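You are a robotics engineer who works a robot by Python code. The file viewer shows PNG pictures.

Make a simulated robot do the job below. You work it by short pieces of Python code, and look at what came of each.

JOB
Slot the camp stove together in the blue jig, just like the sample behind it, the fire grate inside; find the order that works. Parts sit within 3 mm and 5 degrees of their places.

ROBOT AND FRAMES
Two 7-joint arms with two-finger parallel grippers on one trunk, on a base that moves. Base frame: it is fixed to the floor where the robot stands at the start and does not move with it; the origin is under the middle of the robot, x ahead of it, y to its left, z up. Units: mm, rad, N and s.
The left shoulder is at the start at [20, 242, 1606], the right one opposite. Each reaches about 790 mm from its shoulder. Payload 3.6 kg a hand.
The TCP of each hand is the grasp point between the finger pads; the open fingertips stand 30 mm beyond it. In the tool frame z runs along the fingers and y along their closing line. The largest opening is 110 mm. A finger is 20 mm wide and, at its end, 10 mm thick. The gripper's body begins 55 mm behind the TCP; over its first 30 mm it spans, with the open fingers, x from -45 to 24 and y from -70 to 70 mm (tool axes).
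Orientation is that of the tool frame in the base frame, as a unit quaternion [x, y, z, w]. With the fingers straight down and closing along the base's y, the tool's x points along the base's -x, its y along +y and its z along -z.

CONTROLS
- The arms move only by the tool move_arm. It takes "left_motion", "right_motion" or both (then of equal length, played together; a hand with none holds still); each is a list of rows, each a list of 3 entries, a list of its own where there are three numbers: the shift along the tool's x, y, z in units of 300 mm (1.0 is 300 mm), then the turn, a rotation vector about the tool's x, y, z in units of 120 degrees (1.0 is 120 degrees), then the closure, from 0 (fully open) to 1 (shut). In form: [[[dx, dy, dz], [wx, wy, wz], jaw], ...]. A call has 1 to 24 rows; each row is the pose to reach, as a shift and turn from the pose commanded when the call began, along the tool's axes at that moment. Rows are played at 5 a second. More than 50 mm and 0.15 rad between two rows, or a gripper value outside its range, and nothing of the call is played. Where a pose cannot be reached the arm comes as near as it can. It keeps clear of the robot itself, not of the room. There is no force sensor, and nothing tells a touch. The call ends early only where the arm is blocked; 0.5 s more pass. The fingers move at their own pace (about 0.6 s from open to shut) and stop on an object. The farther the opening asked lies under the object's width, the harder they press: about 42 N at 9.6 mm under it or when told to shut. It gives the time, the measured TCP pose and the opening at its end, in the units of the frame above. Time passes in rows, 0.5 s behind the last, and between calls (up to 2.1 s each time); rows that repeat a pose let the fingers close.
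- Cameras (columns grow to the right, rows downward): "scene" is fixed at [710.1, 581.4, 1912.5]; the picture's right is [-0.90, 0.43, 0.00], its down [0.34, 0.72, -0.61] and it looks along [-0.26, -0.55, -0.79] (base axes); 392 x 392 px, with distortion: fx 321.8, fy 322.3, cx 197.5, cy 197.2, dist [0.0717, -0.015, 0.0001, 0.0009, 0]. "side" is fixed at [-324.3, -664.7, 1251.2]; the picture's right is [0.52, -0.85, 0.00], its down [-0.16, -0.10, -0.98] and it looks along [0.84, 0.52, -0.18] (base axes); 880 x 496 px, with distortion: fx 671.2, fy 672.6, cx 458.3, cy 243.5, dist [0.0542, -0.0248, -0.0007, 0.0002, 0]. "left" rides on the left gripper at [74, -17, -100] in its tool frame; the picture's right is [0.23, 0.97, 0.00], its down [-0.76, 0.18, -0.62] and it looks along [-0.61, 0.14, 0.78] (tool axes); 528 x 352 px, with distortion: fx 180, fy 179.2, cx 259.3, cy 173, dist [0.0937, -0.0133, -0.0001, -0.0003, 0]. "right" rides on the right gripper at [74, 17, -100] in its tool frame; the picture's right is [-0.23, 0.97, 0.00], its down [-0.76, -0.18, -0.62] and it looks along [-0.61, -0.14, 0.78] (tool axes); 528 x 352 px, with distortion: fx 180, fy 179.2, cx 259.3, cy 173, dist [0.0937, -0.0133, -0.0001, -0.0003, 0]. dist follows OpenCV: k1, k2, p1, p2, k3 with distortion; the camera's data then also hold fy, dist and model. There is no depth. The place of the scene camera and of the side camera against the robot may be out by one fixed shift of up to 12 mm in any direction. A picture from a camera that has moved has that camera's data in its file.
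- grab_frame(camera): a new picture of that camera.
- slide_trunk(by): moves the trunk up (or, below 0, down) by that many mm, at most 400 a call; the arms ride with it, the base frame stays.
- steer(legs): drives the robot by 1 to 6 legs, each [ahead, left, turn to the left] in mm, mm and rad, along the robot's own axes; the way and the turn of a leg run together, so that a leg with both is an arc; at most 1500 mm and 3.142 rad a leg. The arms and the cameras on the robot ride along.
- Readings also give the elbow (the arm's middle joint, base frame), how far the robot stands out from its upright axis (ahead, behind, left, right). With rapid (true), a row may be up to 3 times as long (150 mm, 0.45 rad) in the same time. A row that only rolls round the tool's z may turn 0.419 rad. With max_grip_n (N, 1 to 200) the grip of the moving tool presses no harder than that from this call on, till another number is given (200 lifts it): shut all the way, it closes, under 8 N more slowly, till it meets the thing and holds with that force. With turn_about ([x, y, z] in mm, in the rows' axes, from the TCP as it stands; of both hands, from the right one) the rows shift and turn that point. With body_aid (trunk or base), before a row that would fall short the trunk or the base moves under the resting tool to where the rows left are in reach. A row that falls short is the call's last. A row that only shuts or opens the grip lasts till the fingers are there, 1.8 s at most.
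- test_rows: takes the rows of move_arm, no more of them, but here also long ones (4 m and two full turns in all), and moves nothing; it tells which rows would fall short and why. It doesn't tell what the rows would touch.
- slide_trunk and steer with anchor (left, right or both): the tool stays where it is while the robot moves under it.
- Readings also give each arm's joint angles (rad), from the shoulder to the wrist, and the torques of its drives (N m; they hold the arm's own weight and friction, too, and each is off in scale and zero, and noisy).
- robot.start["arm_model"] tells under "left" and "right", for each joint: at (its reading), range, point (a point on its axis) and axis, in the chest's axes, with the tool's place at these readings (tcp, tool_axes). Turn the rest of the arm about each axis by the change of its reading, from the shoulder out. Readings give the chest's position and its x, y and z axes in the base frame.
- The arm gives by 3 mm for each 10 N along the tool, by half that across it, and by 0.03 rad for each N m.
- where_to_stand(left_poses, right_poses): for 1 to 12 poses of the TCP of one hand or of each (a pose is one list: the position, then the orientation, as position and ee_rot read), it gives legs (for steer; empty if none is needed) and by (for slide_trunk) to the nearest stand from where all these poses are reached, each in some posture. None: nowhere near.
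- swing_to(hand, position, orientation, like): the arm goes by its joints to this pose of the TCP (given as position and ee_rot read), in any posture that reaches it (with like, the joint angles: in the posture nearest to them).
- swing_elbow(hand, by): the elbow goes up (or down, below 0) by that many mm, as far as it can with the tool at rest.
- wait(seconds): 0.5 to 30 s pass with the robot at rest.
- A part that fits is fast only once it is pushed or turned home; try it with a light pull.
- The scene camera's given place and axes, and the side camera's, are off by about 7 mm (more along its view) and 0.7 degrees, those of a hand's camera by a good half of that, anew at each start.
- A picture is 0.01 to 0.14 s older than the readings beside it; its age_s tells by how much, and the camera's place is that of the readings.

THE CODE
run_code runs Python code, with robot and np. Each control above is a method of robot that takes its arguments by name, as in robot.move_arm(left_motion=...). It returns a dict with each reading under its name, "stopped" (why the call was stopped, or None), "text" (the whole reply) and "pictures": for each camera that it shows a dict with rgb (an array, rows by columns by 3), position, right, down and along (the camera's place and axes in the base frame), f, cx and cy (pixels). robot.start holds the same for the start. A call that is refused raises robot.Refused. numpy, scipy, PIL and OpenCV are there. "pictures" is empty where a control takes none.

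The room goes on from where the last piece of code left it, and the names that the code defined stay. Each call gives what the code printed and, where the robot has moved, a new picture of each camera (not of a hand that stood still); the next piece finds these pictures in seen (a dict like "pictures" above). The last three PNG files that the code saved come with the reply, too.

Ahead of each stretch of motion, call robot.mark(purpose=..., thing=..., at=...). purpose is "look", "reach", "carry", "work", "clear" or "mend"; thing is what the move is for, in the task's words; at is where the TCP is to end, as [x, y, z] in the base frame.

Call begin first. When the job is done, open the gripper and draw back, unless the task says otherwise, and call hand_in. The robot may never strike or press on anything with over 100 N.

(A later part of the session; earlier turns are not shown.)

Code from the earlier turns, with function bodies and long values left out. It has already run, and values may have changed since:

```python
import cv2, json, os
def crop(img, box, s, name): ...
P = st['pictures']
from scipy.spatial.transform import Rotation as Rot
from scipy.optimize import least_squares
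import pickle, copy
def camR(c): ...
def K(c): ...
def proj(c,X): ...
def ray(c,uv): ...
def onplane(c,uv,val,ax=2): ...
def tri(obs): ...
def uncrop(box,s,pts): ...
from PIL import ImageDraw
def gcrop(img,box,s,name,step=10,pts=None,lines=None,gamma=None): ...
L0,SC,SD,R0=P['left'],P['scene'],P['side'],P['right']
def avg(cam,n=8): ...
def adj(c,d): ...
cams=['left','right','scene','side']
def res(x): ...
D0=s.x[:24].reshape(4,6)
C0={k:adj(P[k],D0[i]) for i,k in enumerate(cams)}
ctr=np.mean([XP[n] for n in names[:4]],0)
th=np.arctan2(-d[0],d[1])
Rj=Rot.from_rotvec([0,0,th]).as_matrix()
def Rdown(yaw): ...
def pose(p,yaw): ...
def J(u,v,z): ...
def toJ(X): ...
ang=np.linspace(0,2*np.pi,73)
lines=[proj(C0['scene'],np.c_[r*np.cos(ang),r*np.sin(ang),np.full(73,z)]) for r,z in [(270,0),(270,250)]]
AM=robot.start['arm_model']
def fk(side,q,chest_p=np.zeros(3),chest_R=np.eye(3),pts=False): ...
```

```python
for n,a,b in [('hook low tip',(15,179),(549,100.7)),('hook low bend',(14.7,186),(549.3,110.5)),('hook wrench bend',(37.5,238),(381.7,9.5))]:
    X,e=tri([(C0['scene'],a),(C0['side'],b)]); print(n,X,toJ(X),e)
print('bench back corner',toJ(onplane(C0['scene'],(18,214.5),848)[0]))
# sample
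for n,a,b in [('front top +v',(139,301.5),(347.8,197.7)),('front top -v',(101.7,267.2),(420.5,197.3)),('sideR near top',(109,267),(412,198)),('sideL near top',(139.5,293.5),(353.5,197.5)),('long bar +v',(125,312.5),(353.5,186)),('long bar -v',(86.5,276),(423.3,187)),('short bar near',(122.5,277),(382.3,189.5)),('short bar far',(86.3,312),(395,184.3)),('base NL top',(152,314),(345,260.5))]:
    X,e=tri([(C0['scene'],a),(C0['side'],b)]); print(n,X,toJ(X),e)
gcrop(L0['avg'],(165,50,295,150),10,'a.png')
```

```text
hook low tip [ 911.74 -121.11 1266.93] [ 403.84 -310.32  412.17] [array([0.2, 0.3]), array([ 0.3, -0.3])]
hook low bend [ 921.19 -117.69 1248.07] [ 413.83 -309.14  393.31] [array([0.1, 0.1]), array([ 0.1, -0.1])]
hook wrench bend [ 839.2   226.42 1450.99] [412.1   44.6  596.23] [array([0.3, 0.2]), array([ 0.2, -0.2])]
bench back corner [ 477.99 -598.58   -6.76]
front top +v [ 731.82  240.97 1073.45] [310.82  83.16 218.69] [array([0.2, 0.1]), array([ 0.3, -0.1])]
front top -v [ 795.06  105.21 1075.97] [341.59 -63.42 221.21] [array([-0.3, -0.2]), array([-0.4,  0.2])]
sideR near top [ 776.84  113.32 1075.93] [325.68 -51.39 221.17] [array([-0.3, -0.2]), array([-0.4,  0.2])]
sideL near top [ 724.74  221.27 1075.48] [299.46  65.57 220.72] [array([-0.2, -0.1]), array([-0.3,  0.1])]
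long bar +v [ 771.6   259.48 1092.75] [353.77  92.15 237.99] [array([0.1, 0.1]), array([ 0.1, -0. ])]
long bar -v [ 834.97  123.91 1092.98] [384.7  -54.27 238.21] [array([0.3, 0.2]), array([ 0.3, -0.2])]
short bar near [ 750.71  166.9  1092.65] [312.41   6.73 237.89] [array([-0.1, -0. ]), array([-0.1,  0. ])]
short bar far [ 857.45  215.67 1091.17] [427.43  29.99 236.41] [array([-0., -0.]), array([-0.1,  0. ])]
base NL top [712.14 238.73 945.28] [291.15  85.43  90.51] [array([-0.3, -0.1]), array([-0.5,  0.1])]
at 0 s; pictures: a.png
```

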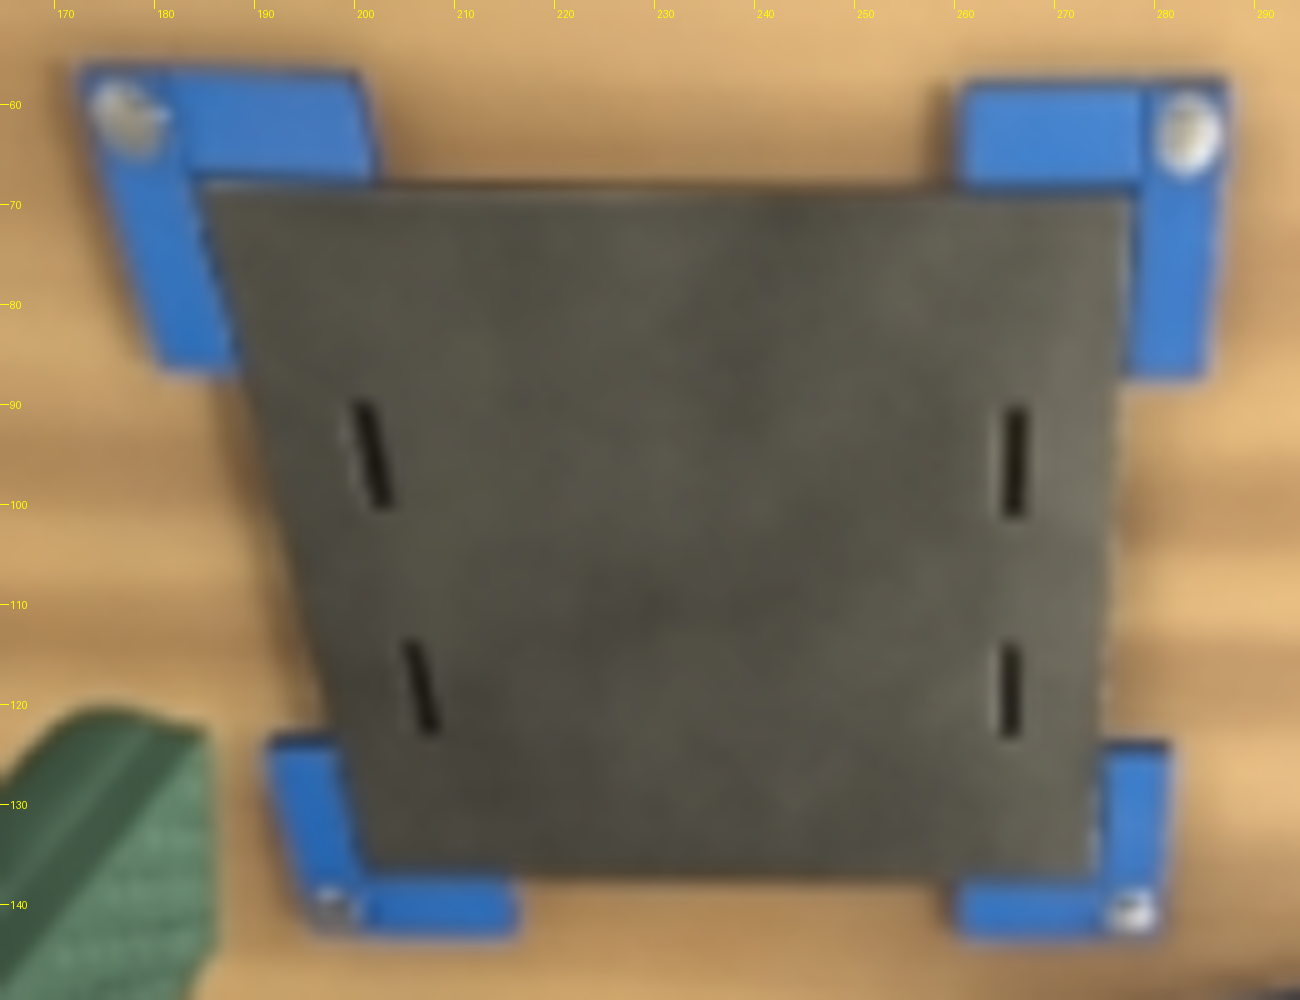

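```python
from scipy.spatial.transform import Slerp
from scipy.interpolate import PchipInterpolator, CubicSpline
CMD={'left':[np.array([391.5,125.0,1114.0]),Rdown(0),0.0],'right':[np.array([323.6,-585.5,1287.2]),Rdown(0),0.0]}
LOG=[]; SHOT={}
def jaw(w): return float(np.clip(1-w/110.,0,1))
def rows_of(hand,poses):
    p0,R0_,_=CMD[hand]
    return [[list(map(float,R0_.inv().apply(p-p0)/300)),list(map(float,(R0_.inv()*Rm).as_rotvec()/(2*np.pi/3))),float(j)] for p,Rm,j in poses]
def path(hand,wps,vmax=38.,wmax=0.13,n=None,ease=True,jspan=(0,1)):
    """smooth path from the commanded pose through waypoints (p,R,jaw)"""
    W=[tuple(CMD[hand])]+[(np.array(p,float),Rm,j) for p,Rm,j in wps]
    seg=[max(np.linalg.norm(b[0]-a[0])/vmax,(a[1].inv()*b[1]).magnitude()/wmax,1e-3) for a,b in zip(W,W[1:])]
    T=np.r_[0,np.cumsum(seg)]
    fp=PchipInterpolator(T,np.array([w[0] for w in W])); fr=Slerp(T,Rot.concatenate([w[1] for w in W])); 
    for N in ([n] if n else range(max(1,int(np.ceil(T[-1]))),80)):
        s=np.arange(1,N+1)/N
        if ease and N>3:
            a=min(0.3,2.0/N); v=1/(1-a)
            s=np.where(s<a,v*s*s/(2*a),np.where(s>1-a,1-v*(1-s)**2/(2*a),v*(s-a/2)))
        t=np.clip(s*T[-1],0,T[-1]); t[-1]=T[-1]
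        out=[(fp(x),fr(x),float(np.interp(x,T,[w[2] for w in W]))) for x in t]
        prev=[W[0]]+out[:-1]
        if n or (max(np.linalg.norm(b[0]-a[0]) for a,b in zip(prev,out))<=min(49,vmax*1.2) and max((a[1].inv()*b[1]).magnitude() for a,b in zip(prev,out))<=0.147): return out
    raise RuntimeError('no path')
def report(r,hands=('left','right')):
    for h in hands:
        p=np.array(r[h+'_position']); Rm=Rot.from_quat(r[h+'_ee_rot'])
        print(h,'pos',p,'J',toJ(p),'read-cmd',p-CMD[h][0],'drot mrad',1000*(Rm*CMD[h][1].inv()).as_rotvec(),'w',r[h+'_width'])
        print('   q',r[h+'_joint angles'],'tau',r[h+'_joint torques'],'elbow',r[h+'_elbow'])
    print('t',r['t'],'stopped',r['stopped'],'chest',r['chest position'],'base',r['robot x, y, heading'])
def play(left=None,right=None,quiet=False,**kw):
    global LAST
    args={}
    if left: args['left_motion']=rows_of('left',left)
    if right: args['right_motion']=rows_of('right',right)
    r=robot.move_arm(**args,**kw)
    for h,ps in (('left',left),('right',right)):
        if ps: CMD[h]=[np.array(ps[-1][0],float),ps[-1][1],ps[-1][2]]
    LAST=r; LOG.append(({k:v for k,v in r.items() if k!='pictures'},copy.deepcopy(CMD)))
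    if not quiet: report(r,[h for h,ps in (('left',left),('right',right)) if ps])
    if r['stopped']: print('STOPPED',r['text'])
    return r
def test(hand,poses):
    r=robot.test_rows(**{hand+'_motion':rows_of(hand,poses)}); print(r['text']); return r
def shot(name,cam,n=6):
    rs=[robot.grab_frame(camera=cam)['pictures'][cam] for _ in range(n)]
    c=dict(rs[-1]); c['avg']=np.mean([x['rgb'].astype(np.float32) for x in rs[1:]],0); c['rgb']=np.clip(c['avg']+0.5,0,255).astype(np.uint8)
    c['cam']=cam; c['cmd']=copy.deepcopy(CMD); c['read']={k:v for k,v in LAST.items() if k!='pictures'}
    SHOT[name]=c; return c
LAST=robot.start
shot('l0','left'); shot('r0','right'); shot('sd0','side'); shot('sc0','scene')
TH=np.degrees(th)
gc=J(66.9,281.3,0); print(gc)
robot.mark(purpose='reach',thing='fire grate',at=[float(gc[0]),float(gc[1]),907.])
r=robot.slide_trunk(by=-260,anchor='left'); LAST=r
print(r['text'])
CMD['right'][0]=CMD['right'][0]+np.array([0,0,-260.])
report(r)
```

```text
[449.28 378.57 854.76]
t: 1.1
left_position: [392.3, 125.3, 1114.0]
left_ee_rot: [0.001, 1.0, 0.0, 0.0]
left_width: 110.1
left_joint angles: [0.215, -0.099, -0.26, 1.494, 0.702, -2.142, 1.011]
left_joint torques: [7.65, -2.67, -0.6, 3.6, 0.03, 0.1, -0.12]
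left_elbow: [118.1, 204.9, 1287.6]
left hand out of reach, approached as far as the arm can: row 1
right_position: [323.3, -585.7, 1264.4]
right_ee_rot: [0.001, 1.0, 0.001, -0.001]
right_width: 109.9
right_joint angles: [-0.054, 1.108, 0.166, 1.511, 1.77, -2.009, 0.539]
right_joint torques: [6.17, 19.1, 4.83, 4.51, 0.34, -0.14, 0.09]
right_elbow: [42.0, -523.5, 1447.4]
trunk travel left (down, up): [-697.0, 66.0]
robot x, y, heading: [1.0, -0.0, -0.0]
stands out: [451.0, 270.0, 300.0, 656.0]
chest position: [1.5, 0.2, 1585.6]
chest axes: [[1.0, 0.0, -0.0015], [0.0, 1.0, 0.0001], [0.0015, -0.0001, 1.0]]
left pos [ 392.3  125.3 1114. ] J [-46.09  47.58 259.24] read-cmd [0.8 0.3 0. ] drot mrad [ 0.  0. -2.] w 110.1
   q [0.215, -0.099, -0.26, 1.494, 0.702, -2.142, 1.011] tau [7.65, -2.67, -0.6, 3.6, 0.03, 0.1, -0.12] elbow [118.1, 204.9, 1287.6]
right pos [ 323.3 -585.7 1264.4] J [-274.71 -629.19  409.64] read-cmd [ -0.3  -0.2 237.2] drot mrad [ 2.  2. -2.] w 109.9
   q [-0.054, 1.108, 0.166, 1.511, 1.77, -2.009, 0.539] tau [6.17, 19.1, 4.83, 4.51, 0.34, -0.14, 0.09] elbow [42.0, -523.5, 1447.4]
t 1.1 stopped None chest [1.5, 0.2, 1585.6] base [1.0, -0.0, -0.0]
at 1 s; pictures: scene, right, side
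```

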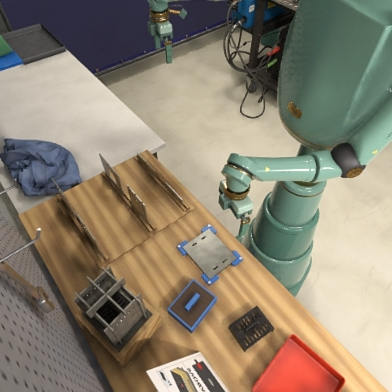

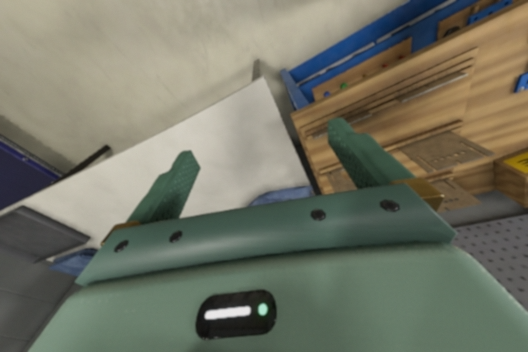

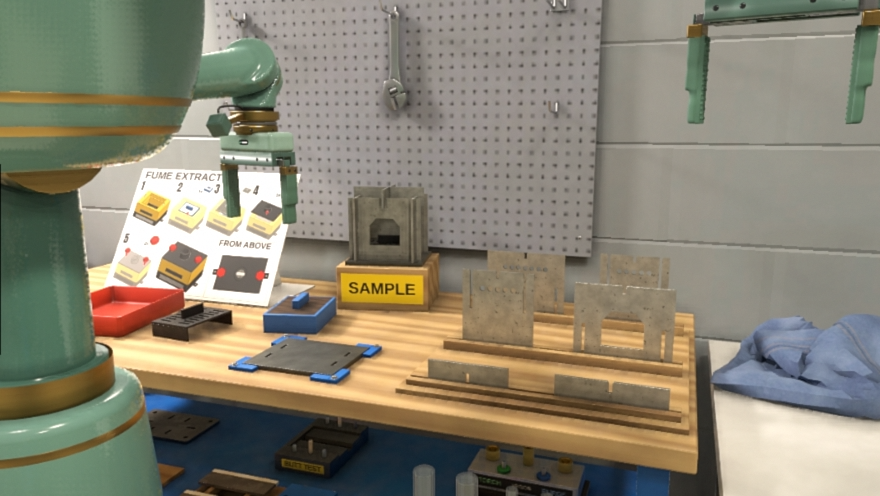

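```python
CMD['right'][0]=np.array([323.5,-585.6,1264.7]); CMD['left'][0]=np.array([392.0,125.2,1114.0])
pg=path('left',[((449.3,378.6,1114),Rdown(8.2),jaw(60))]); print(len(pg)); test('left',pg)
pg2=path('left',[((449.3,378.6,965),Rdown(8.2),jaw(60))]); print(len(pg2)); test('left',pg2)
```

```text
8
every row is in reach
9
left hand would fall short: row 8, 9 (row 8: the arm is stretched; short by 14.0 mm and 0.0 rad; the last pose is in reach with the trunk moved by -100.0 mm; with body_aid the robot looks for a place from which the rows are in reach)
at 1 s; pictures: scene, side
```

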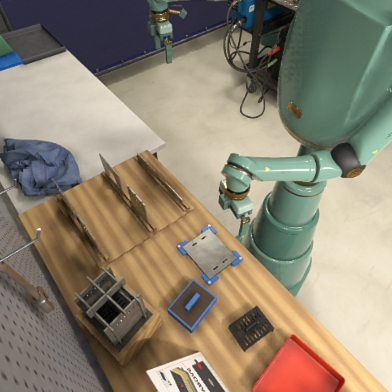

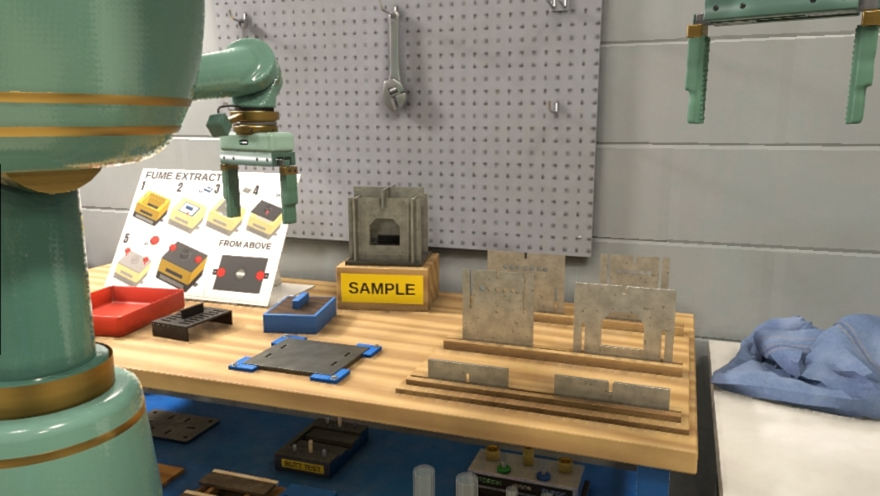

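```python
shot('r1','right'); shot('l1','left')
r=play(left=pg)
shot('l2','left'); shot('sd2','side'); shot('sc2','scene')
r=robot.slide_trunk(by=-150); LAST=r
for h in CMD: CMD[h][0]=CMD[h][0]+np.array([0,0,-150.])
report(r)
shot('l3','left'); shot('r3','right'); shot('sd3','side'); shot('sc3','scene')
gcrop(SHOT['l2']['rgb'],(0,0,528,260),2.8,'a.png',step=20)
gcrop(SHOT['l3']['rgb'],(0,0,528,260),2.8,'b.png',step=20)
```

```text
left pos [ 449.4  378.5 1112.1] J [ 67.   281.21 257.34] read-cmd [ 0.1 -0.1 -1.9] drot mrad [-3.99 -0.29 -3.07] w 60.0
   q [0.401, 0.279, 0.051, 1.183, 0.883, -1.965, 0.634] tau [9.4, 3.77, 0.93, 3.78, 0.08, -0.11, -0.01] elbow [163.8, 329.5, 1322.2]
t 3.3 stopped None chest [1.5, 0.3, 1585.5] base [1.0, -0.0, -0.0]
left pos [450.1 378.9 965.8] J [ 67.77 281.44 111.04] read-cmd [0.8 0.3 1.8] drot mrad [-3.99 -0.29 -3.07] w 60.0
   q [0.405, 0.211, 0.162, 1.223, 0.806, -2.018, 0.59] tau [9.13, 4.32, 0.19, 3.6, 0.01, 0.07, -0.12] elbow [166.9, 311.0, 1164.7]
right pos [ 324.7 -585.1 1116.1] J [-273.21 -628.92  261.34] read-cmd [1.2 0.5 1.4] drot mrad [ 2.  0. -2.] w 109.9
   q [-0.063, 1.484, -0.23, 1.536, 1.925, -1.496, 0.421] tau [5.65, 19.57, 5.16, 0.62, 0.3, -0.21, 0.16] elbow [50.6, -553.3, 1395.4]
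t 5.7 stopped None chest [5.9, 0.3, 1433.3] base [1.0, -0.0, -0.0]
at 6 s; pictures: scene, right, left, side, a.png, b.png
```

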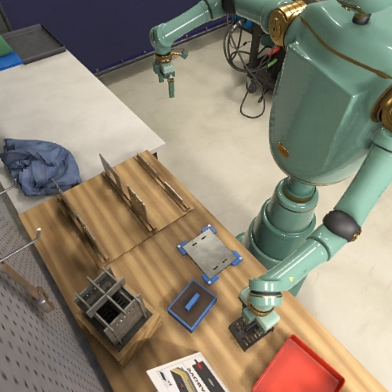

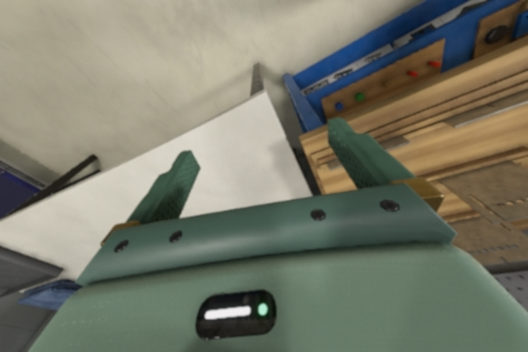

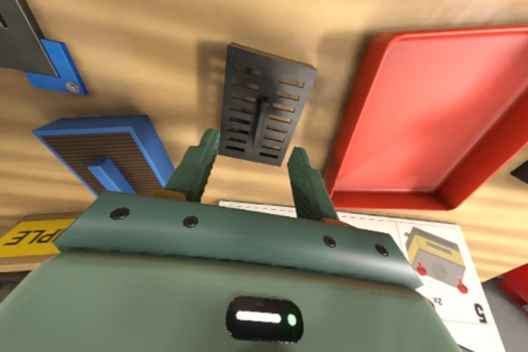

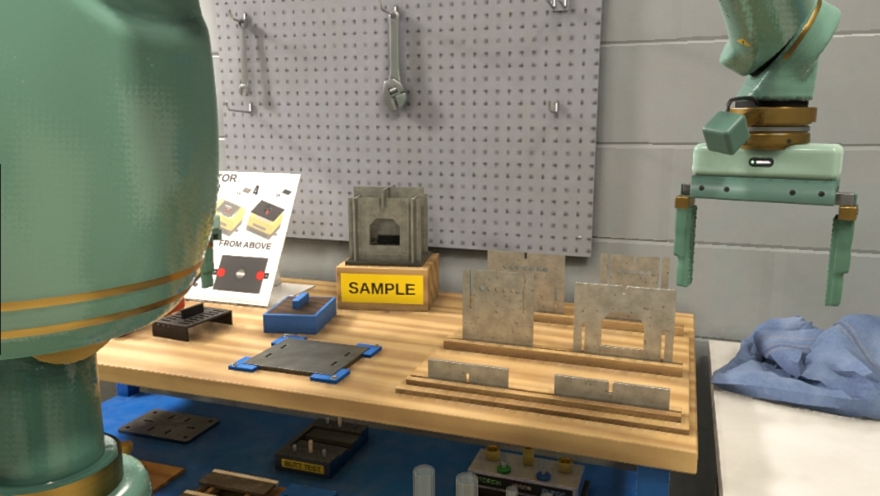

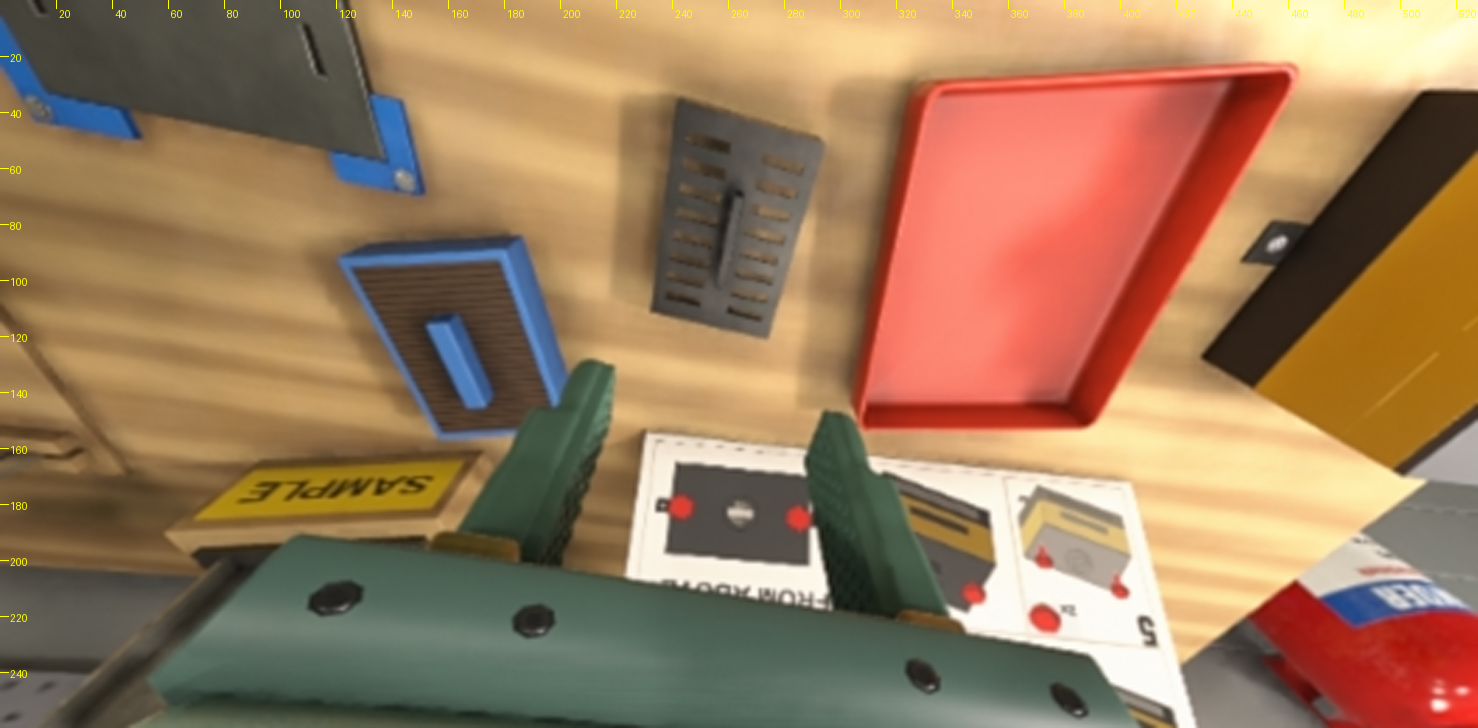

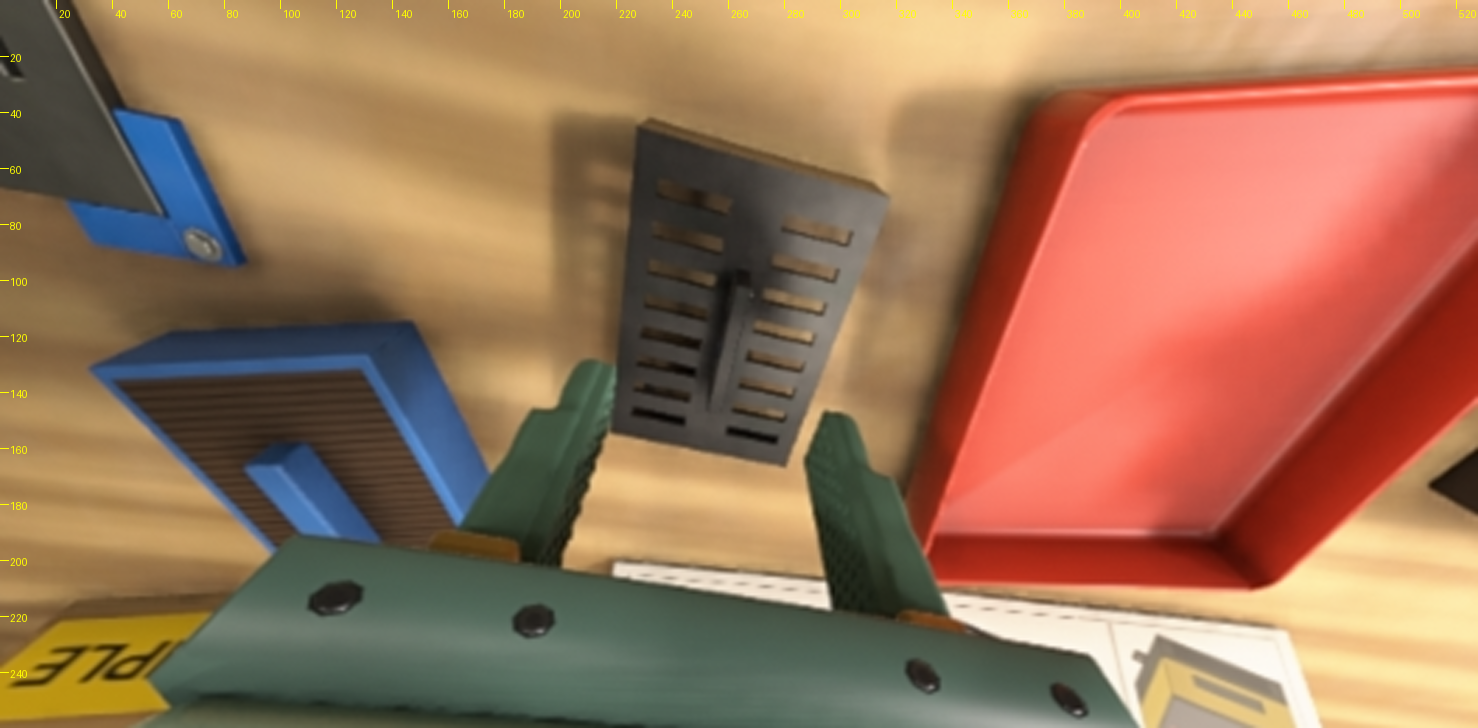

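```python
np.set_printoptions(precision=3,suppress=True,linewidth=170)
for n in ['l0','l1','l2','l3','r0','r1','r3']:
    c=SHOT[n]; h=c['cam']; p=np.array(c['read'][h+'_position']); Rm=Rot.from_quat(c['read'][h+'_ee_rot'])
    print(n,c['position'],Rm.inv().apply(c['position']-p),Rm.inv().apply(c['right']),Rm.inv().apply(c['along']), 'cmd',c['cmd'][h][1].inv().apply(c['position']-c['cmd'][h][0]))
    t,Rt=fk(h,c['read'][h+'_joint angles'],np.array(c['read']['chest position']),np.array(c['read']['chest axes']).T)
    print('    fk-read',t-p, 1000*(Rot.from_matrix(Rt)*Rm.inv()).as_rotvec())
g=robot.grab_frame(camera='left'); print(g['text']); print({k:v for k,v in g['pictures']['left'].items() if k!='rgb'})
gcrop(SHOT['l3']['rgb'],(195,35,325,175),9,'a.png',gamma=0.6)
```

```text
l0 [ 318.9  106.9 1214.2] [  73.163  -18.546 -100.4  ] [ 0.231  0.973 -0.001] [-0.605  0.144  0.783] cmd [  72.6  -18.1 -100.2]
    fk-read [-1.598 -1.695  0.612] [-0.746 -0.139  1.284]
l1 [ 319.2  106.9 1214.4] [  73.063  -18.546 -100.4  ] [ 0.231  0.973 -0.001] [-0.605  0.145  0.783] cmd [  72.8  -18.3 -100.4]
    fk-read [0.354 0.843 0.838] [0.355 0.436 2.482]
l2 [ 379.1  350.8 1213. ] [  73.507  -18.018 -100.808] [0.227 0.974 0.   ] [-0.607  0.142  0.782] cmd [ 73.447 -17.503 -99.   ]
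    fk-read [-0.287  0.426  1.289] [-0.07   0.383  0.704]
l3 [ 379.5  349.3 1065.8] [ 74.069 -19.854 -99.901] [0.227 0.974 0.003] [-0.608  0.139  0.781] cmd [  73.265  -19.045 -101.8  ]
    fk-read [-0.995  0.145 -0.699] [ 0.007 -0.045  0.382]
r0 [ 250.2 -568.5 1388.5] [  73.633   16.456 -101.767] [-0.225  0.974  0.002] [-0.607 -0.141  0.782] cmd [  73.4   17.  -101.3]
    fk-read [-0.936 -1.916  0.795] [-3.623  1.225  0.545]
r1 [ 249.7 -568.3 1365.6] [  73.837   17.455 -101.018] [-0.226  0.974  0.001] [-0.608 -0.142  0.781] cmd [  73.8   17.3 -100.9]
    fk-read [1.375 0.915 1.108] [-0.839 -0.482  1.941]
r3 [ 249.9 -567.5 1215.8] [ 74.835  17.65  -99.665] [-0.227  0.974  0.002] [-0.606 -0.143  0.782] cmd [  73.6   18.1 -101.1]
    fk-read [-0.418  0.334  1.182] [-2.668 -0.519  0.02 ]
taken
{'position': array([ 379.5,  349.3, 1065.8]), 'right': array([-0.36 ,  0.933, -0.006]), 'down': array([0.728, 0.286, 0.623]), 'along': array([ 0.583,  0.22 , -0.782]), 'f': 180.0, 'cx': 259.3, 'cy': 173.0, 'fy': 179.2, 'dist': array([ 0.094, -0.013, -0.   , -0.   ,  0.   ]), 'model': 'radial', 'age_s': 0.099}
at 6 s; pictures: a.png
```

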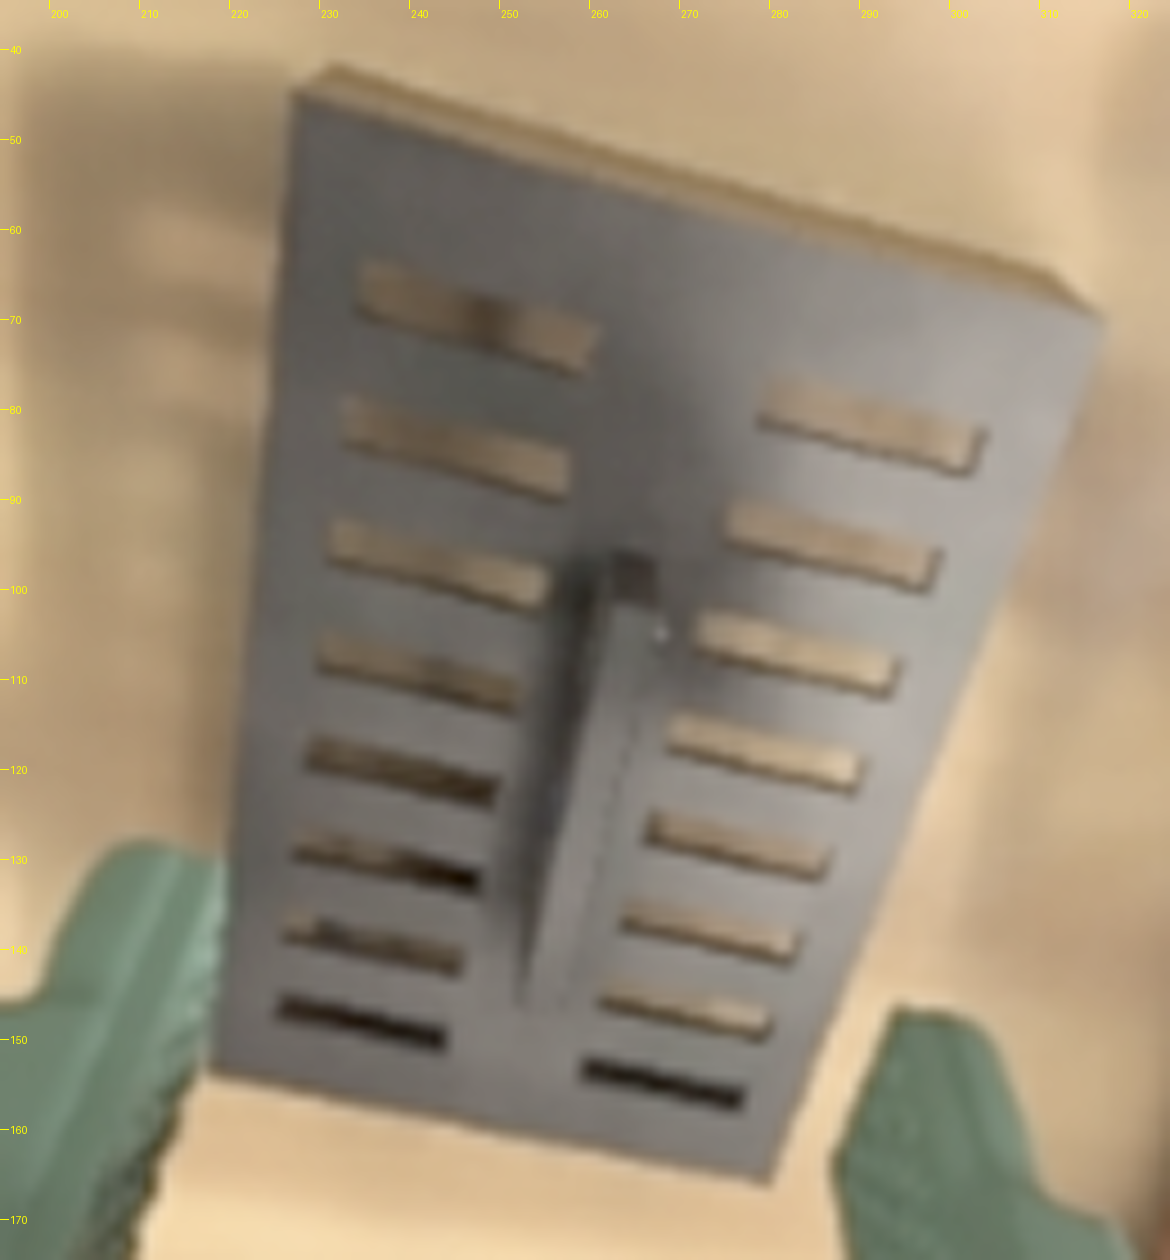

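```python
from scipy.ndimage import map_coordinates, gaussian_filter1d, spline_filter
PAR={}; PRI={}
def par(n,v,s):
    PAR[n]=np.atleast_1d(np.array(v,float)).copy(); PRI[n]=(PAR[n].copy(),np.ones(len(PAR[n]))*np.array(s,float))
def camof(vn,Q=None):
    Q=Q or PAR; c=SHOT[vn]; Rm=camR(c); U,_,Vt=np.linalg.svd(Rm); Rm=U@Vt
    d=Q['m_'+c['cam']]+(Q['v_'+vn] if 'v_'+vn in Q else 0)
    R2=Rot.from_rotvec(d[3:]/1000).as_matrix().T@Rm
    o={k:c[k] for k in ('f','fy','cx','cy','dist')}
    o.update(position=c['position']+d[:3]@Rm,right=R2[0],down=R2[1],along=R2[2]); return o
for k in ('left','right'): par('m_'+k,np.zeros(6),[3,3,3,5,5,5])
for k in ('scene','side'): par('m_'+k,np.zeros(6),[9,9,10,8,8,8])
for i,k in enumerate(cams):
    Rm=camR(P[k]); PAR['m_'+k]=np.r_[Rm@D0[i,:3],1000*Rm@D0[i,3:]]
def addview(vn,sp=0.6,sr=1.5):
    if SHOT[vn]['cam'] in('left','right'): par('v_'+vn,np.zeros(6),[sp]*3+[sr]*3)
def Rz(d): 
    a=np.radians(d); return np.array([[np.cos(a),-np.sin(a),0],[np.sin(a),np.cos(a),0],[0,0,1]])
def T4(q,pts): return np.array(pts,float)@Rz(q[3]).T+q[:3]
OBJ={}   # name -> f(Q) -> dict edge name -> (A,B)
par('jig',[*ctr,TH],[50,50,50,5]); par('based',[65,80,22,60,10.5],[3,3,1,1,2])
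def o_base(Q):
    a,b,su,sv,sl=Q['based']; E={'N':[(-a,-b,0),(-a,b,0)],'F':[(a,-b,0),(a,b,0)],'R':[(-a,-b,0),(a,-b,0)],'L':[(-a,b,0),(a,b,0)]}
    for n,i,j in (('sNR',-1,-1),('sFR',1,-1),('sNL',-1,1),('sFL',1,1)):
        E[n]=[(i*su-sl,j*sv,0),(i*su+sl,j*sv,0)]
    return {k:T4(Q['jig'],v) for k,v in E.items()}
OBJ['base']=o_base
par('grate',[449.3,378.6,874,TH-4.9],[50,50,50,10]); par('grated',[54.5,40.5,26,25,2.5,16],[3,3,3,3,1,3])
def grate_edges(Q):
    a,b,h,hl,hw,hh=Q['grated']
    return {'N':[(-a,-b,0),(-a,b,0)],'F':[(a,-b,0),(a,b,0)],'R':[(-a,-b,0),(a,-b,0)],'L':[(-a,b,0),(a,b,0)],'Nb':[(-a,-b,-h),(-a,b,-h)],'Fb':[(a,-b,-h),(a,b,-h)],
       'NRv':[(-a,-b,0),(-a,-b,-h)],'NLv':[(-a,b,0),(-a,b,-h)],'FRv':[(a,-b,0),(a,-b,-h)],'FLv':[(a,b,0),(a,b,-h)],
       'hR':[(-hl,-hw,hh),(hl,-hw,hh)],'hL':[(-hl,hw,hh),(hl,hw,hh)],'hN':[(-hl,-hw,hh),(-hl,hw,hh)],'hNv':[(-hl,hw,0),(-hl,hw,hh)],'hFv':[(hl,-hw,0),(hl,-hw,hh)]}
OBJ['grate']=lambda Q:{k:T4(Q['grate'],v) for k,v in grate_edges(Q).items()}
MEAS={}  # (view,obj,edge)->(pts px, normalised pts, sigma)
PTS={}   # (view,name)->(function Q->X, uv, sigma)
def norm_pts(c,uv):
    return cv2.undistortPointsIter(np.array(uv,float).reshape(-1,1,2),K(c),np.array(c['dist'],float),None,None,(3,100,1e-10)).reshape(-1,2)
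def coef(vn):
    c=SHOT[vn]
    if 'coef' not in c: c['coef']=[spline_filter(c['avg'][:,:,k].astype(float),3) for k in range(3)]
    return c['coef']
def sample(vn,xy): return np.stack([map_coordinates(cf,[xy[...,1],xy[...,0]],order=3,prefilter=False,mode='nearest') for cf in coef(vn)],-1)
def detect(vn,obj,edge,t=(0.08,0.92),R=2.5,mode='edge',sig=0.3,minG=3.,stepx=2.5,Q=None):
    """mode: edge | dark | bright | '+' (brighter on the normal's side) | '-'"""
    Q=Q or PAR; c=camof(vn,Q); A,B=OBJ[obj](Q)[edge]; H,W=SHOT[vn]['rgb'].shape[:2]
    rng=[t] if np.isscalar(t[0]) else t; ts=[]
    for a,b in rng:
        tt=np.linspace(a,b,400); X=A+np.outer(tt,B-A); ok=(X-c['position'])@c['along']>20; tt=tt[ok]; uv=proj(c,X[ok])
        ok=(uv[:,0]>4)&(uv[:,0]<W-5)&(uv[:,1]>4)&(uv[:,1]<H-5)&(np.linalg.norm((X[ok]-c['position'])@camR(c)[:2].T,axis=1)/((X[ok]-c['position'])@c['along'])<1.7)
        if ok.sum()<2: continue
        tt=tt[ok]; uv=uv[ok]; sl=np.r_[0,np.cumsum(np.linalg.norm(np.diff(uv,axis=0),axis=1))]
        n=max(2,int(sl[-1]/stepx)+1); ts+=list(np.interp(np.linspace(0,sl[-1],n),sl,tt))
    MEAS.pop((vn,obj,edge),None)
    if not ts: return 0
    ts=np.array(ts); p=proj(c,A+np.outer(ts,B-A)); tg=proj(c,A+np.outer(ts+1e-3,B-A))-p; tg/=np.linalg.norm(tg,axis=1)[:,None]; nr=np.c_[-tg[:,1],tg[:,0]]
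    s=np.arange(-R-2,R+2.001,0.1); pr=0
    for o in (-1,0,1): pr=pr+sample(vn,(p+o*tg)[:,None,:]+s[None,:,None]*nr[:,None,:])/3
    if mode=='edge': g=np.linalg.norm(gaussian_filter1d(pr,4,axis=1,order=1),axis=2)*10/1.73
    elif mode in '+-': g=gaussian_filter1d(pr.mean(2),4,axis=1,order=1)*10*(1 if mode=='+' else -1)
    else: g=gaussian_filter1d(pr.mean(2),7,axis=1,order=2,truncate=6)*100*(1 if mode=='dark' else -1)
    out=[]
    for i in range(len(ts)):
        gi=g[i]; pk=[k for k in range(20,len(s)-20) if gi[k]>=gi[k-1] and gi[k]>gi[k+1] and gi[k]>minG]
        if not pk: continue
        k=max(pk,key=lambda k:gi[k]*np.exp(-0.5*(s[k]/R)**2)); dd=0.5*(gi[k-1]-gi[k+1])/(gi[k-1]-2*gi[k]+gi[k+1])
        out.append(p[i]+(s[k]+0.1*dd)*nr[i])
    if out: MEAS[(vn,obj,edge)]=(np.array(out),norm_pts(c,out),sig)
    return len(out)
def edge_res(c,A,B,npts):
    Rm=camR(c); n=np.cross(Rm@(A-c['position']),Rm@(B-c['position'])); n=n/np.hypot(n[0],n[1])
    return (npts@n[:2]+n[2])*c['f']
EXTRA=[]
def fit(free,views=None,objs=None,verbose=True,cov=True):
    keys=[k for k in MEAS if (views is None or k[0] in views) and (objs is None or k[1] in objs)]
    pk=[k for k in PTS if (views is None or k[0] in views) and (objs is None or k[1] in objs)]
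    vs=sorted({k[0] for k in keys}|{k[0] for k in pk}); os_=sorted({k[1] for k in keys})
    idx=np.cumsum([0]+[len(PAR[f]) for f in free])
    def unpack(x):
        Q=dict(PAR)
        for i,f in enumerate(free): Q[f]=x[idx[i]:idx[i+1]]
        return Q
    def rob(r,k=2.): return np.sign(r)*np.sqrt(2*k*k*(np.sqrt(1+(r/k)**2)-1))
    def res(x):
        Q=unpack(x); C={v:camof(v,Q) for v in vs}; O={o:OBJ[o](Q) for o in os_}; r=[]
        for k in keys:
            _,npts,sg=MEAS[k]; r.append(rob(edge_res(C[k[0]],*O[k[1]][k[2]],npts)/sg)*min(1,np.sqrt(4/len(npts))))
        for k in pk:
            f,uv,sg=PTS[k]; r.append(rob((proj(C[k[0]],f(Q))[0]-uv)/sg))
        for f in free: r.append((Q[f]-PRI[f][0])/PRI[f][1])
        for e in EXTRA: r.append(np.atleast_1d(e(Q)))
        return np.concatenate(r)
    x0=np.concatenate([PAR[f] for f in free])
    def jac(x):
        r0=res(x); return np.stack([(res(x+1e-4*np.eye(len(x))[i])-r0)/1e-4 for i in range(len(x))],1)
    s=least_squares(res,x0,jac=jac,method='lm' if len(res(x0))>=len(x0) else 'trf',xtol=1e-7,ftol=1e-6,max_nfev=40)
    Q=unpack(s.x); sd=np.sqrt(np.diag(np.linalg.inv(s.jac.T@s.jac)))
    for i,f in enumerate(free):
        PAR[f]=Q[f].copy()
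        if verbose: print(f,np.round(PAR[f],2),'+-',np.round(sd[idx[i]:idx[i+1]],2))
    if verbose:
        C={v:camof(v) for v in vs}; O={o:OBJ[o](PAR) for o in os_}
        for v in vs:
            print(v,' '.join('%s.%s:%.2f/%.2f(%d)'%(k[1],k[2],np.median(e),np.std(e),len(e)) for k in keys if k[0]==v for e in [edge_res(C[v],*O[k[1]][k[2]],MEAS[k][1])]),' '.join('%s.%s:%s'%(k[1],k[2],np.round(proj(C[v],PTS[k][0](PAR))[0]-PTS[k][1],1)) for k in pk if k[0]==v))
    return s
def show(vn,box,s,name,objs,gamma=None,step=10,only=None):
    c=camof(vn); lines=[]
    for o in objs:
        for k,(A,B) in OBJ[o](PAR).items():
            if only and (vn,o,k) not in MEAS: continue
            X=A+np.outer(np.linspace(0,1,12),B-A); X=X[((X-c['position'])@c['along']>20)]
            X=X[np.linalg.norm((X-c['position'])@camR(c)[:2].T,axis=1)/((X-c['position'])@c['along'])<1.9]
            if len(X)>1: lines.append(proj(c,X))
    I=gcrop(SHOT[vn]['rgb'],box,s,None,lines=lines,gamma=gamma,step=step); d=ImageDraw.Draw(I)
    for k,(pts,_,_) in MEAS.items():
        if k[0]==vn and k[1] in objs:
            for p in pts:
                X,Y=(p[0]-box[0]+0.5)*s-0.5,(p[1]-box[1]+0.5)*s-0.5; d.ellipse([X-1.5,Y-1.5,X+1.5,Y+1.5],fill=(0,255,255))
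    if name: I.save(name)
    return I
for v in ['l0','l2','l3','r0','r3']: addview(v)
show('l0',(160,45,425,180),5.5,'a.png',['base','grate'])
show('l3',(0,0,330,180),4.5,'b.png',['base','grate'])
show('sd0',(140,290,390,395),6,'c.png',['base','grate'])
```

```text
at 6 s; pictures: a.png, b.png, c.png
```

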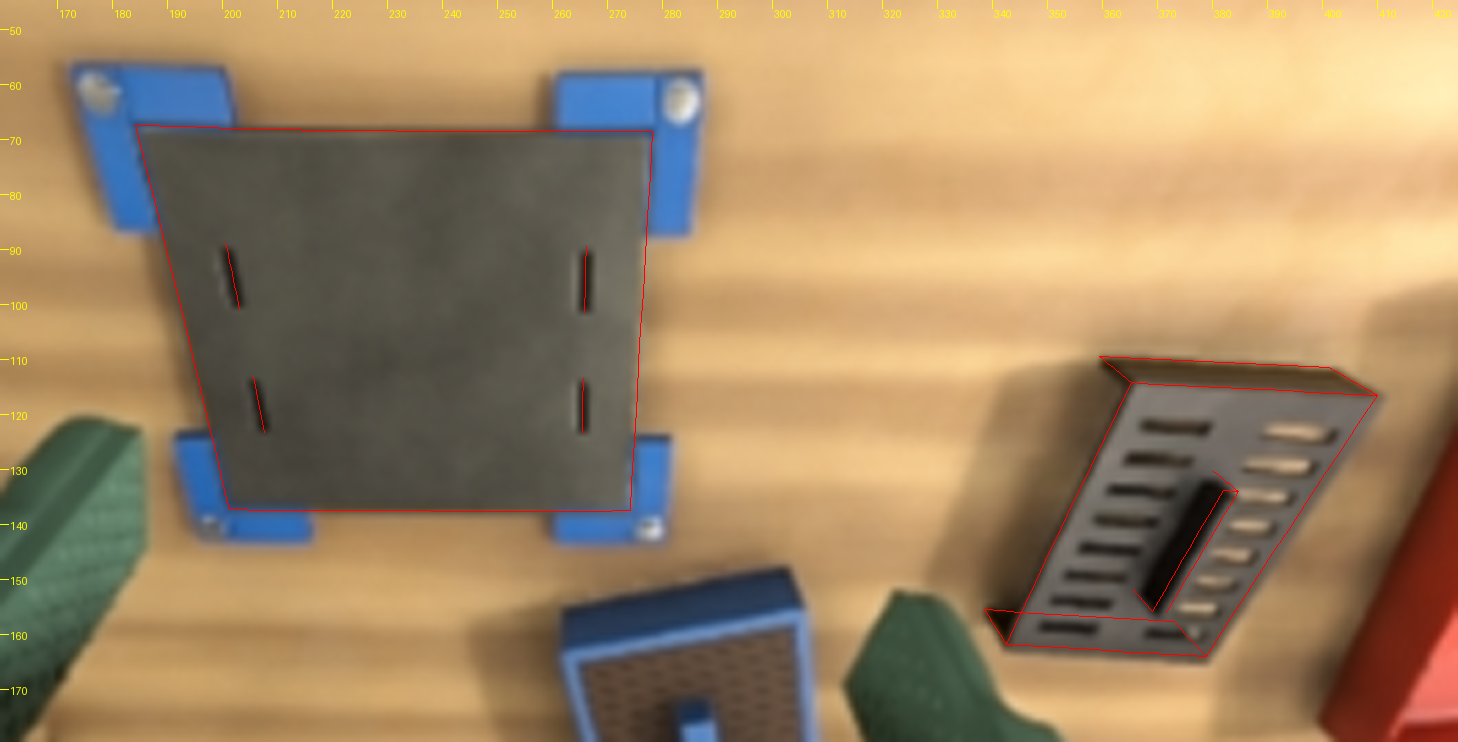

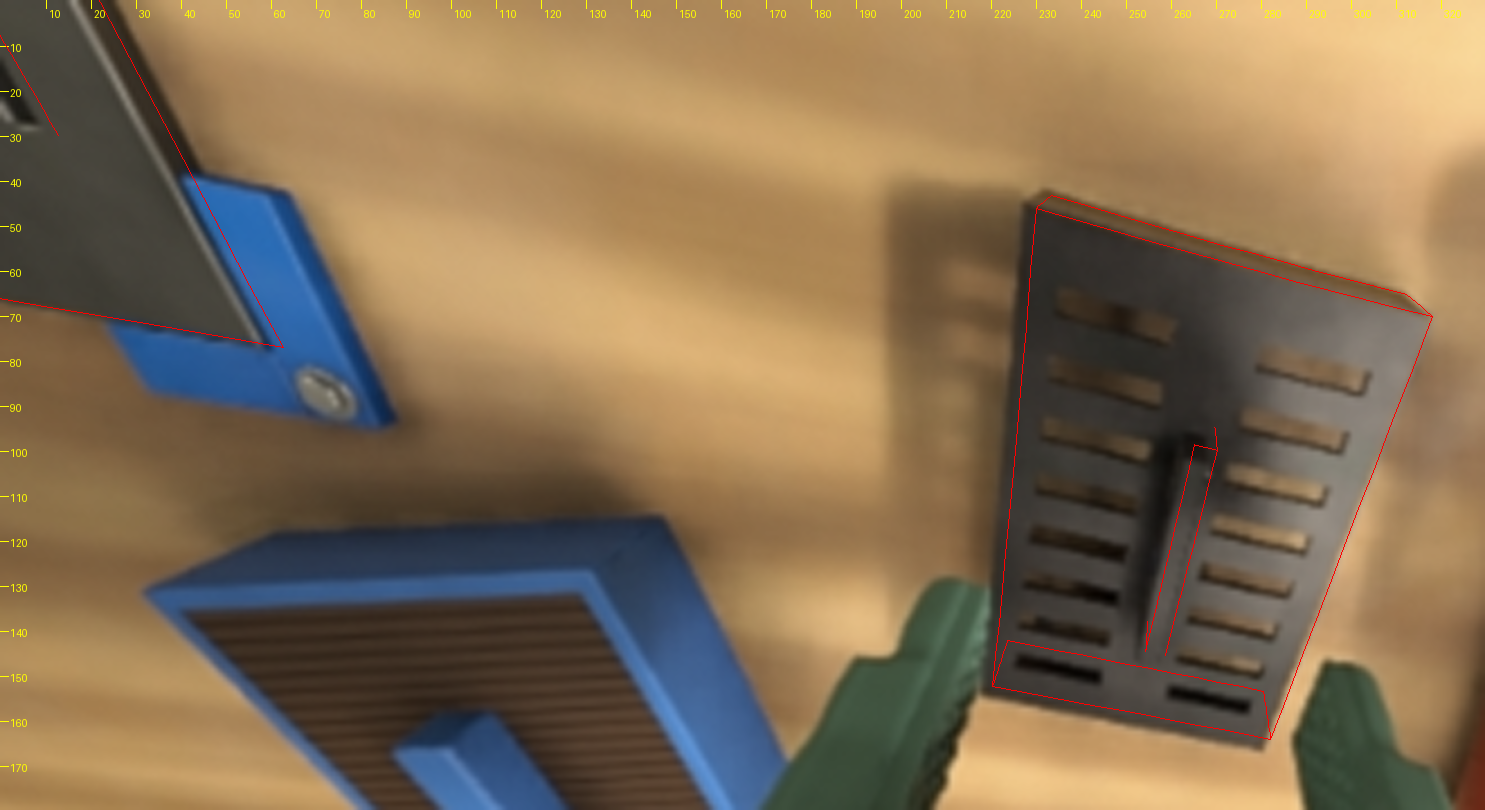

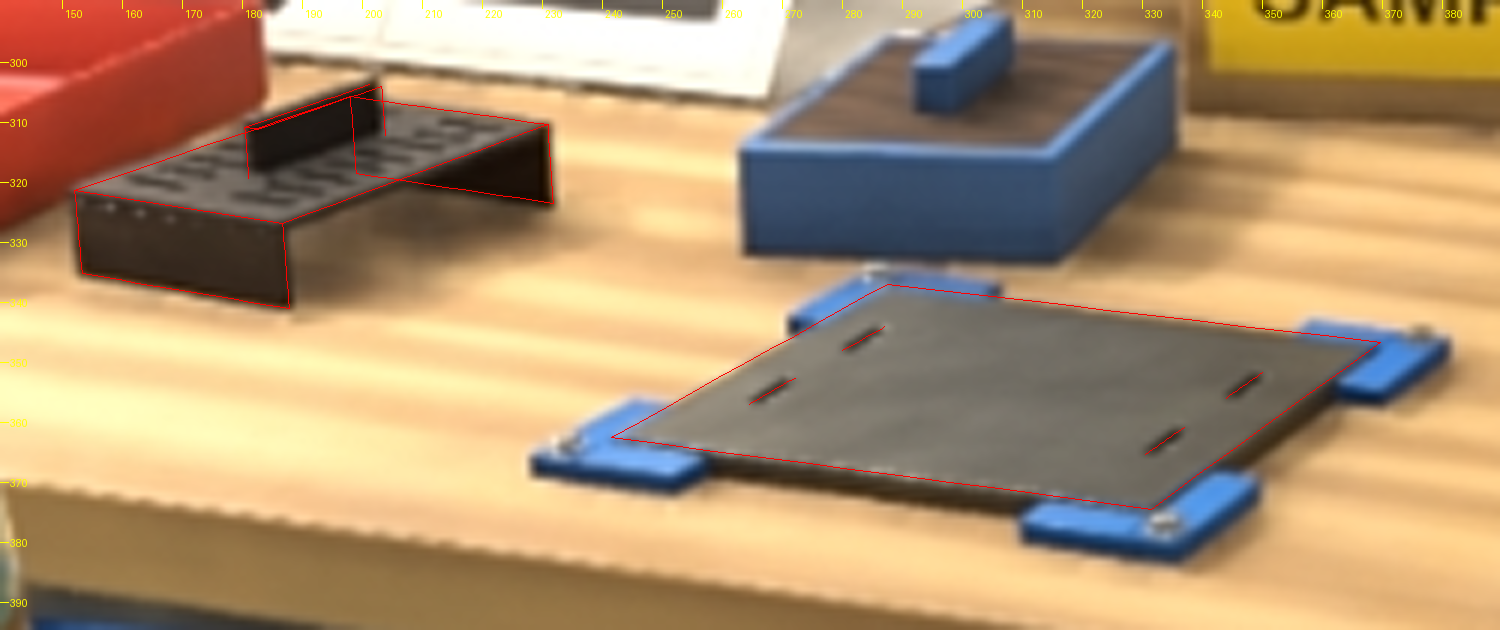

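```python
MOUNT={'left':np.array([74,-17,-100.]),'right':np.array([74,17,-100.])}
def toolpose(vn,Q=None):
    """tool pose of a hand view: nominal camera data (plus the view's noise) less the nominal mount"""
    Q=Q or PAR; c=SHOT[vn]; h=c['cam']; Rm=camR(c); U,_,Vt=np.linalg.svd(Rm); Rm=U@Vt
    d=Q['v_'+vn] if 'v_'+vn in Q else np.zeros(6)
    R2=Rot.from_rotvec(d[3:]/1000).as_matrix().T@Rm; pc=c['position']+d[:3]@Rm
    Rt=R2.T@MR[h]; return pc-Rt@MOUNT[h],Rt
MR={}
for h,vs in (('left',['l0','l1','l2','l3']),('right',['r0','r1','r3'])):
    M=np.mean([camR(SHOT[v])@Rot.from_quat(SHOT[v]['read'][h+'_ee_rot']).as_matrix() for v in vs],0); U,_,Vt=np.linalg.svd(M); MR[h]=U@Vt; print(h,MR[h])
par('fing',[10,30,0.0],[0.3,0.3,0.3])
def mkfing(vn):
    def f(Q):
        p,Rt=toolpose(vn,Q); a,zt,dw=Q['fing']; w=SHOT[vn]['read'][SHOT[vn]['cam']+'_width']/2+dw; E={}
        for n,sg in (('m',-1),('p',1)):
            E[n+'near']=[(a,sg*w,zt),(a,sg*w,-20)]; E[n+'far']=[(-a,sg*w,zt),(-a,sg*w,-20)]; E[n+'tip']=[(a,sg*w,zt),(-a,sg*w,zt)]; E[n+'end']=[(a,sg*w,zt),(a,sg*(w+10),zt)]; E[n+'out']=[(a,sg*(w+10),zt),(a,sg*(w+10),0)]
        return {k:np.array(v)@Rt.T+p for k,v in E.items()}
    OBJ['fing_'+vn]=f
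for v in ['l0','l2','l3','r0','r3']: mkfing(v)
show('l2',(160,115,350,225),7.5,'a.png',['fing_l2'],gamma=0.7)
show('l0',(110,110,390,235),5.3,'b.png',['fing_l0'],gamma=0.7)
show('r0',(120,105,410,225),5.2,'c.png',['fing_r0'],gamma=0.7)
```

```text
left [[ 0.229  0.973  0.   ]
 [-0.761  0.179 -0.623]
 [-0.607  0.142  0.782]]
right [[-0.226  0.974  0.002]
 [-0.762 -0.176 -0.623]
 [-0.607 -0.142  0.782]]
at 6 s; pictures: a.png, b.png, c.png
```

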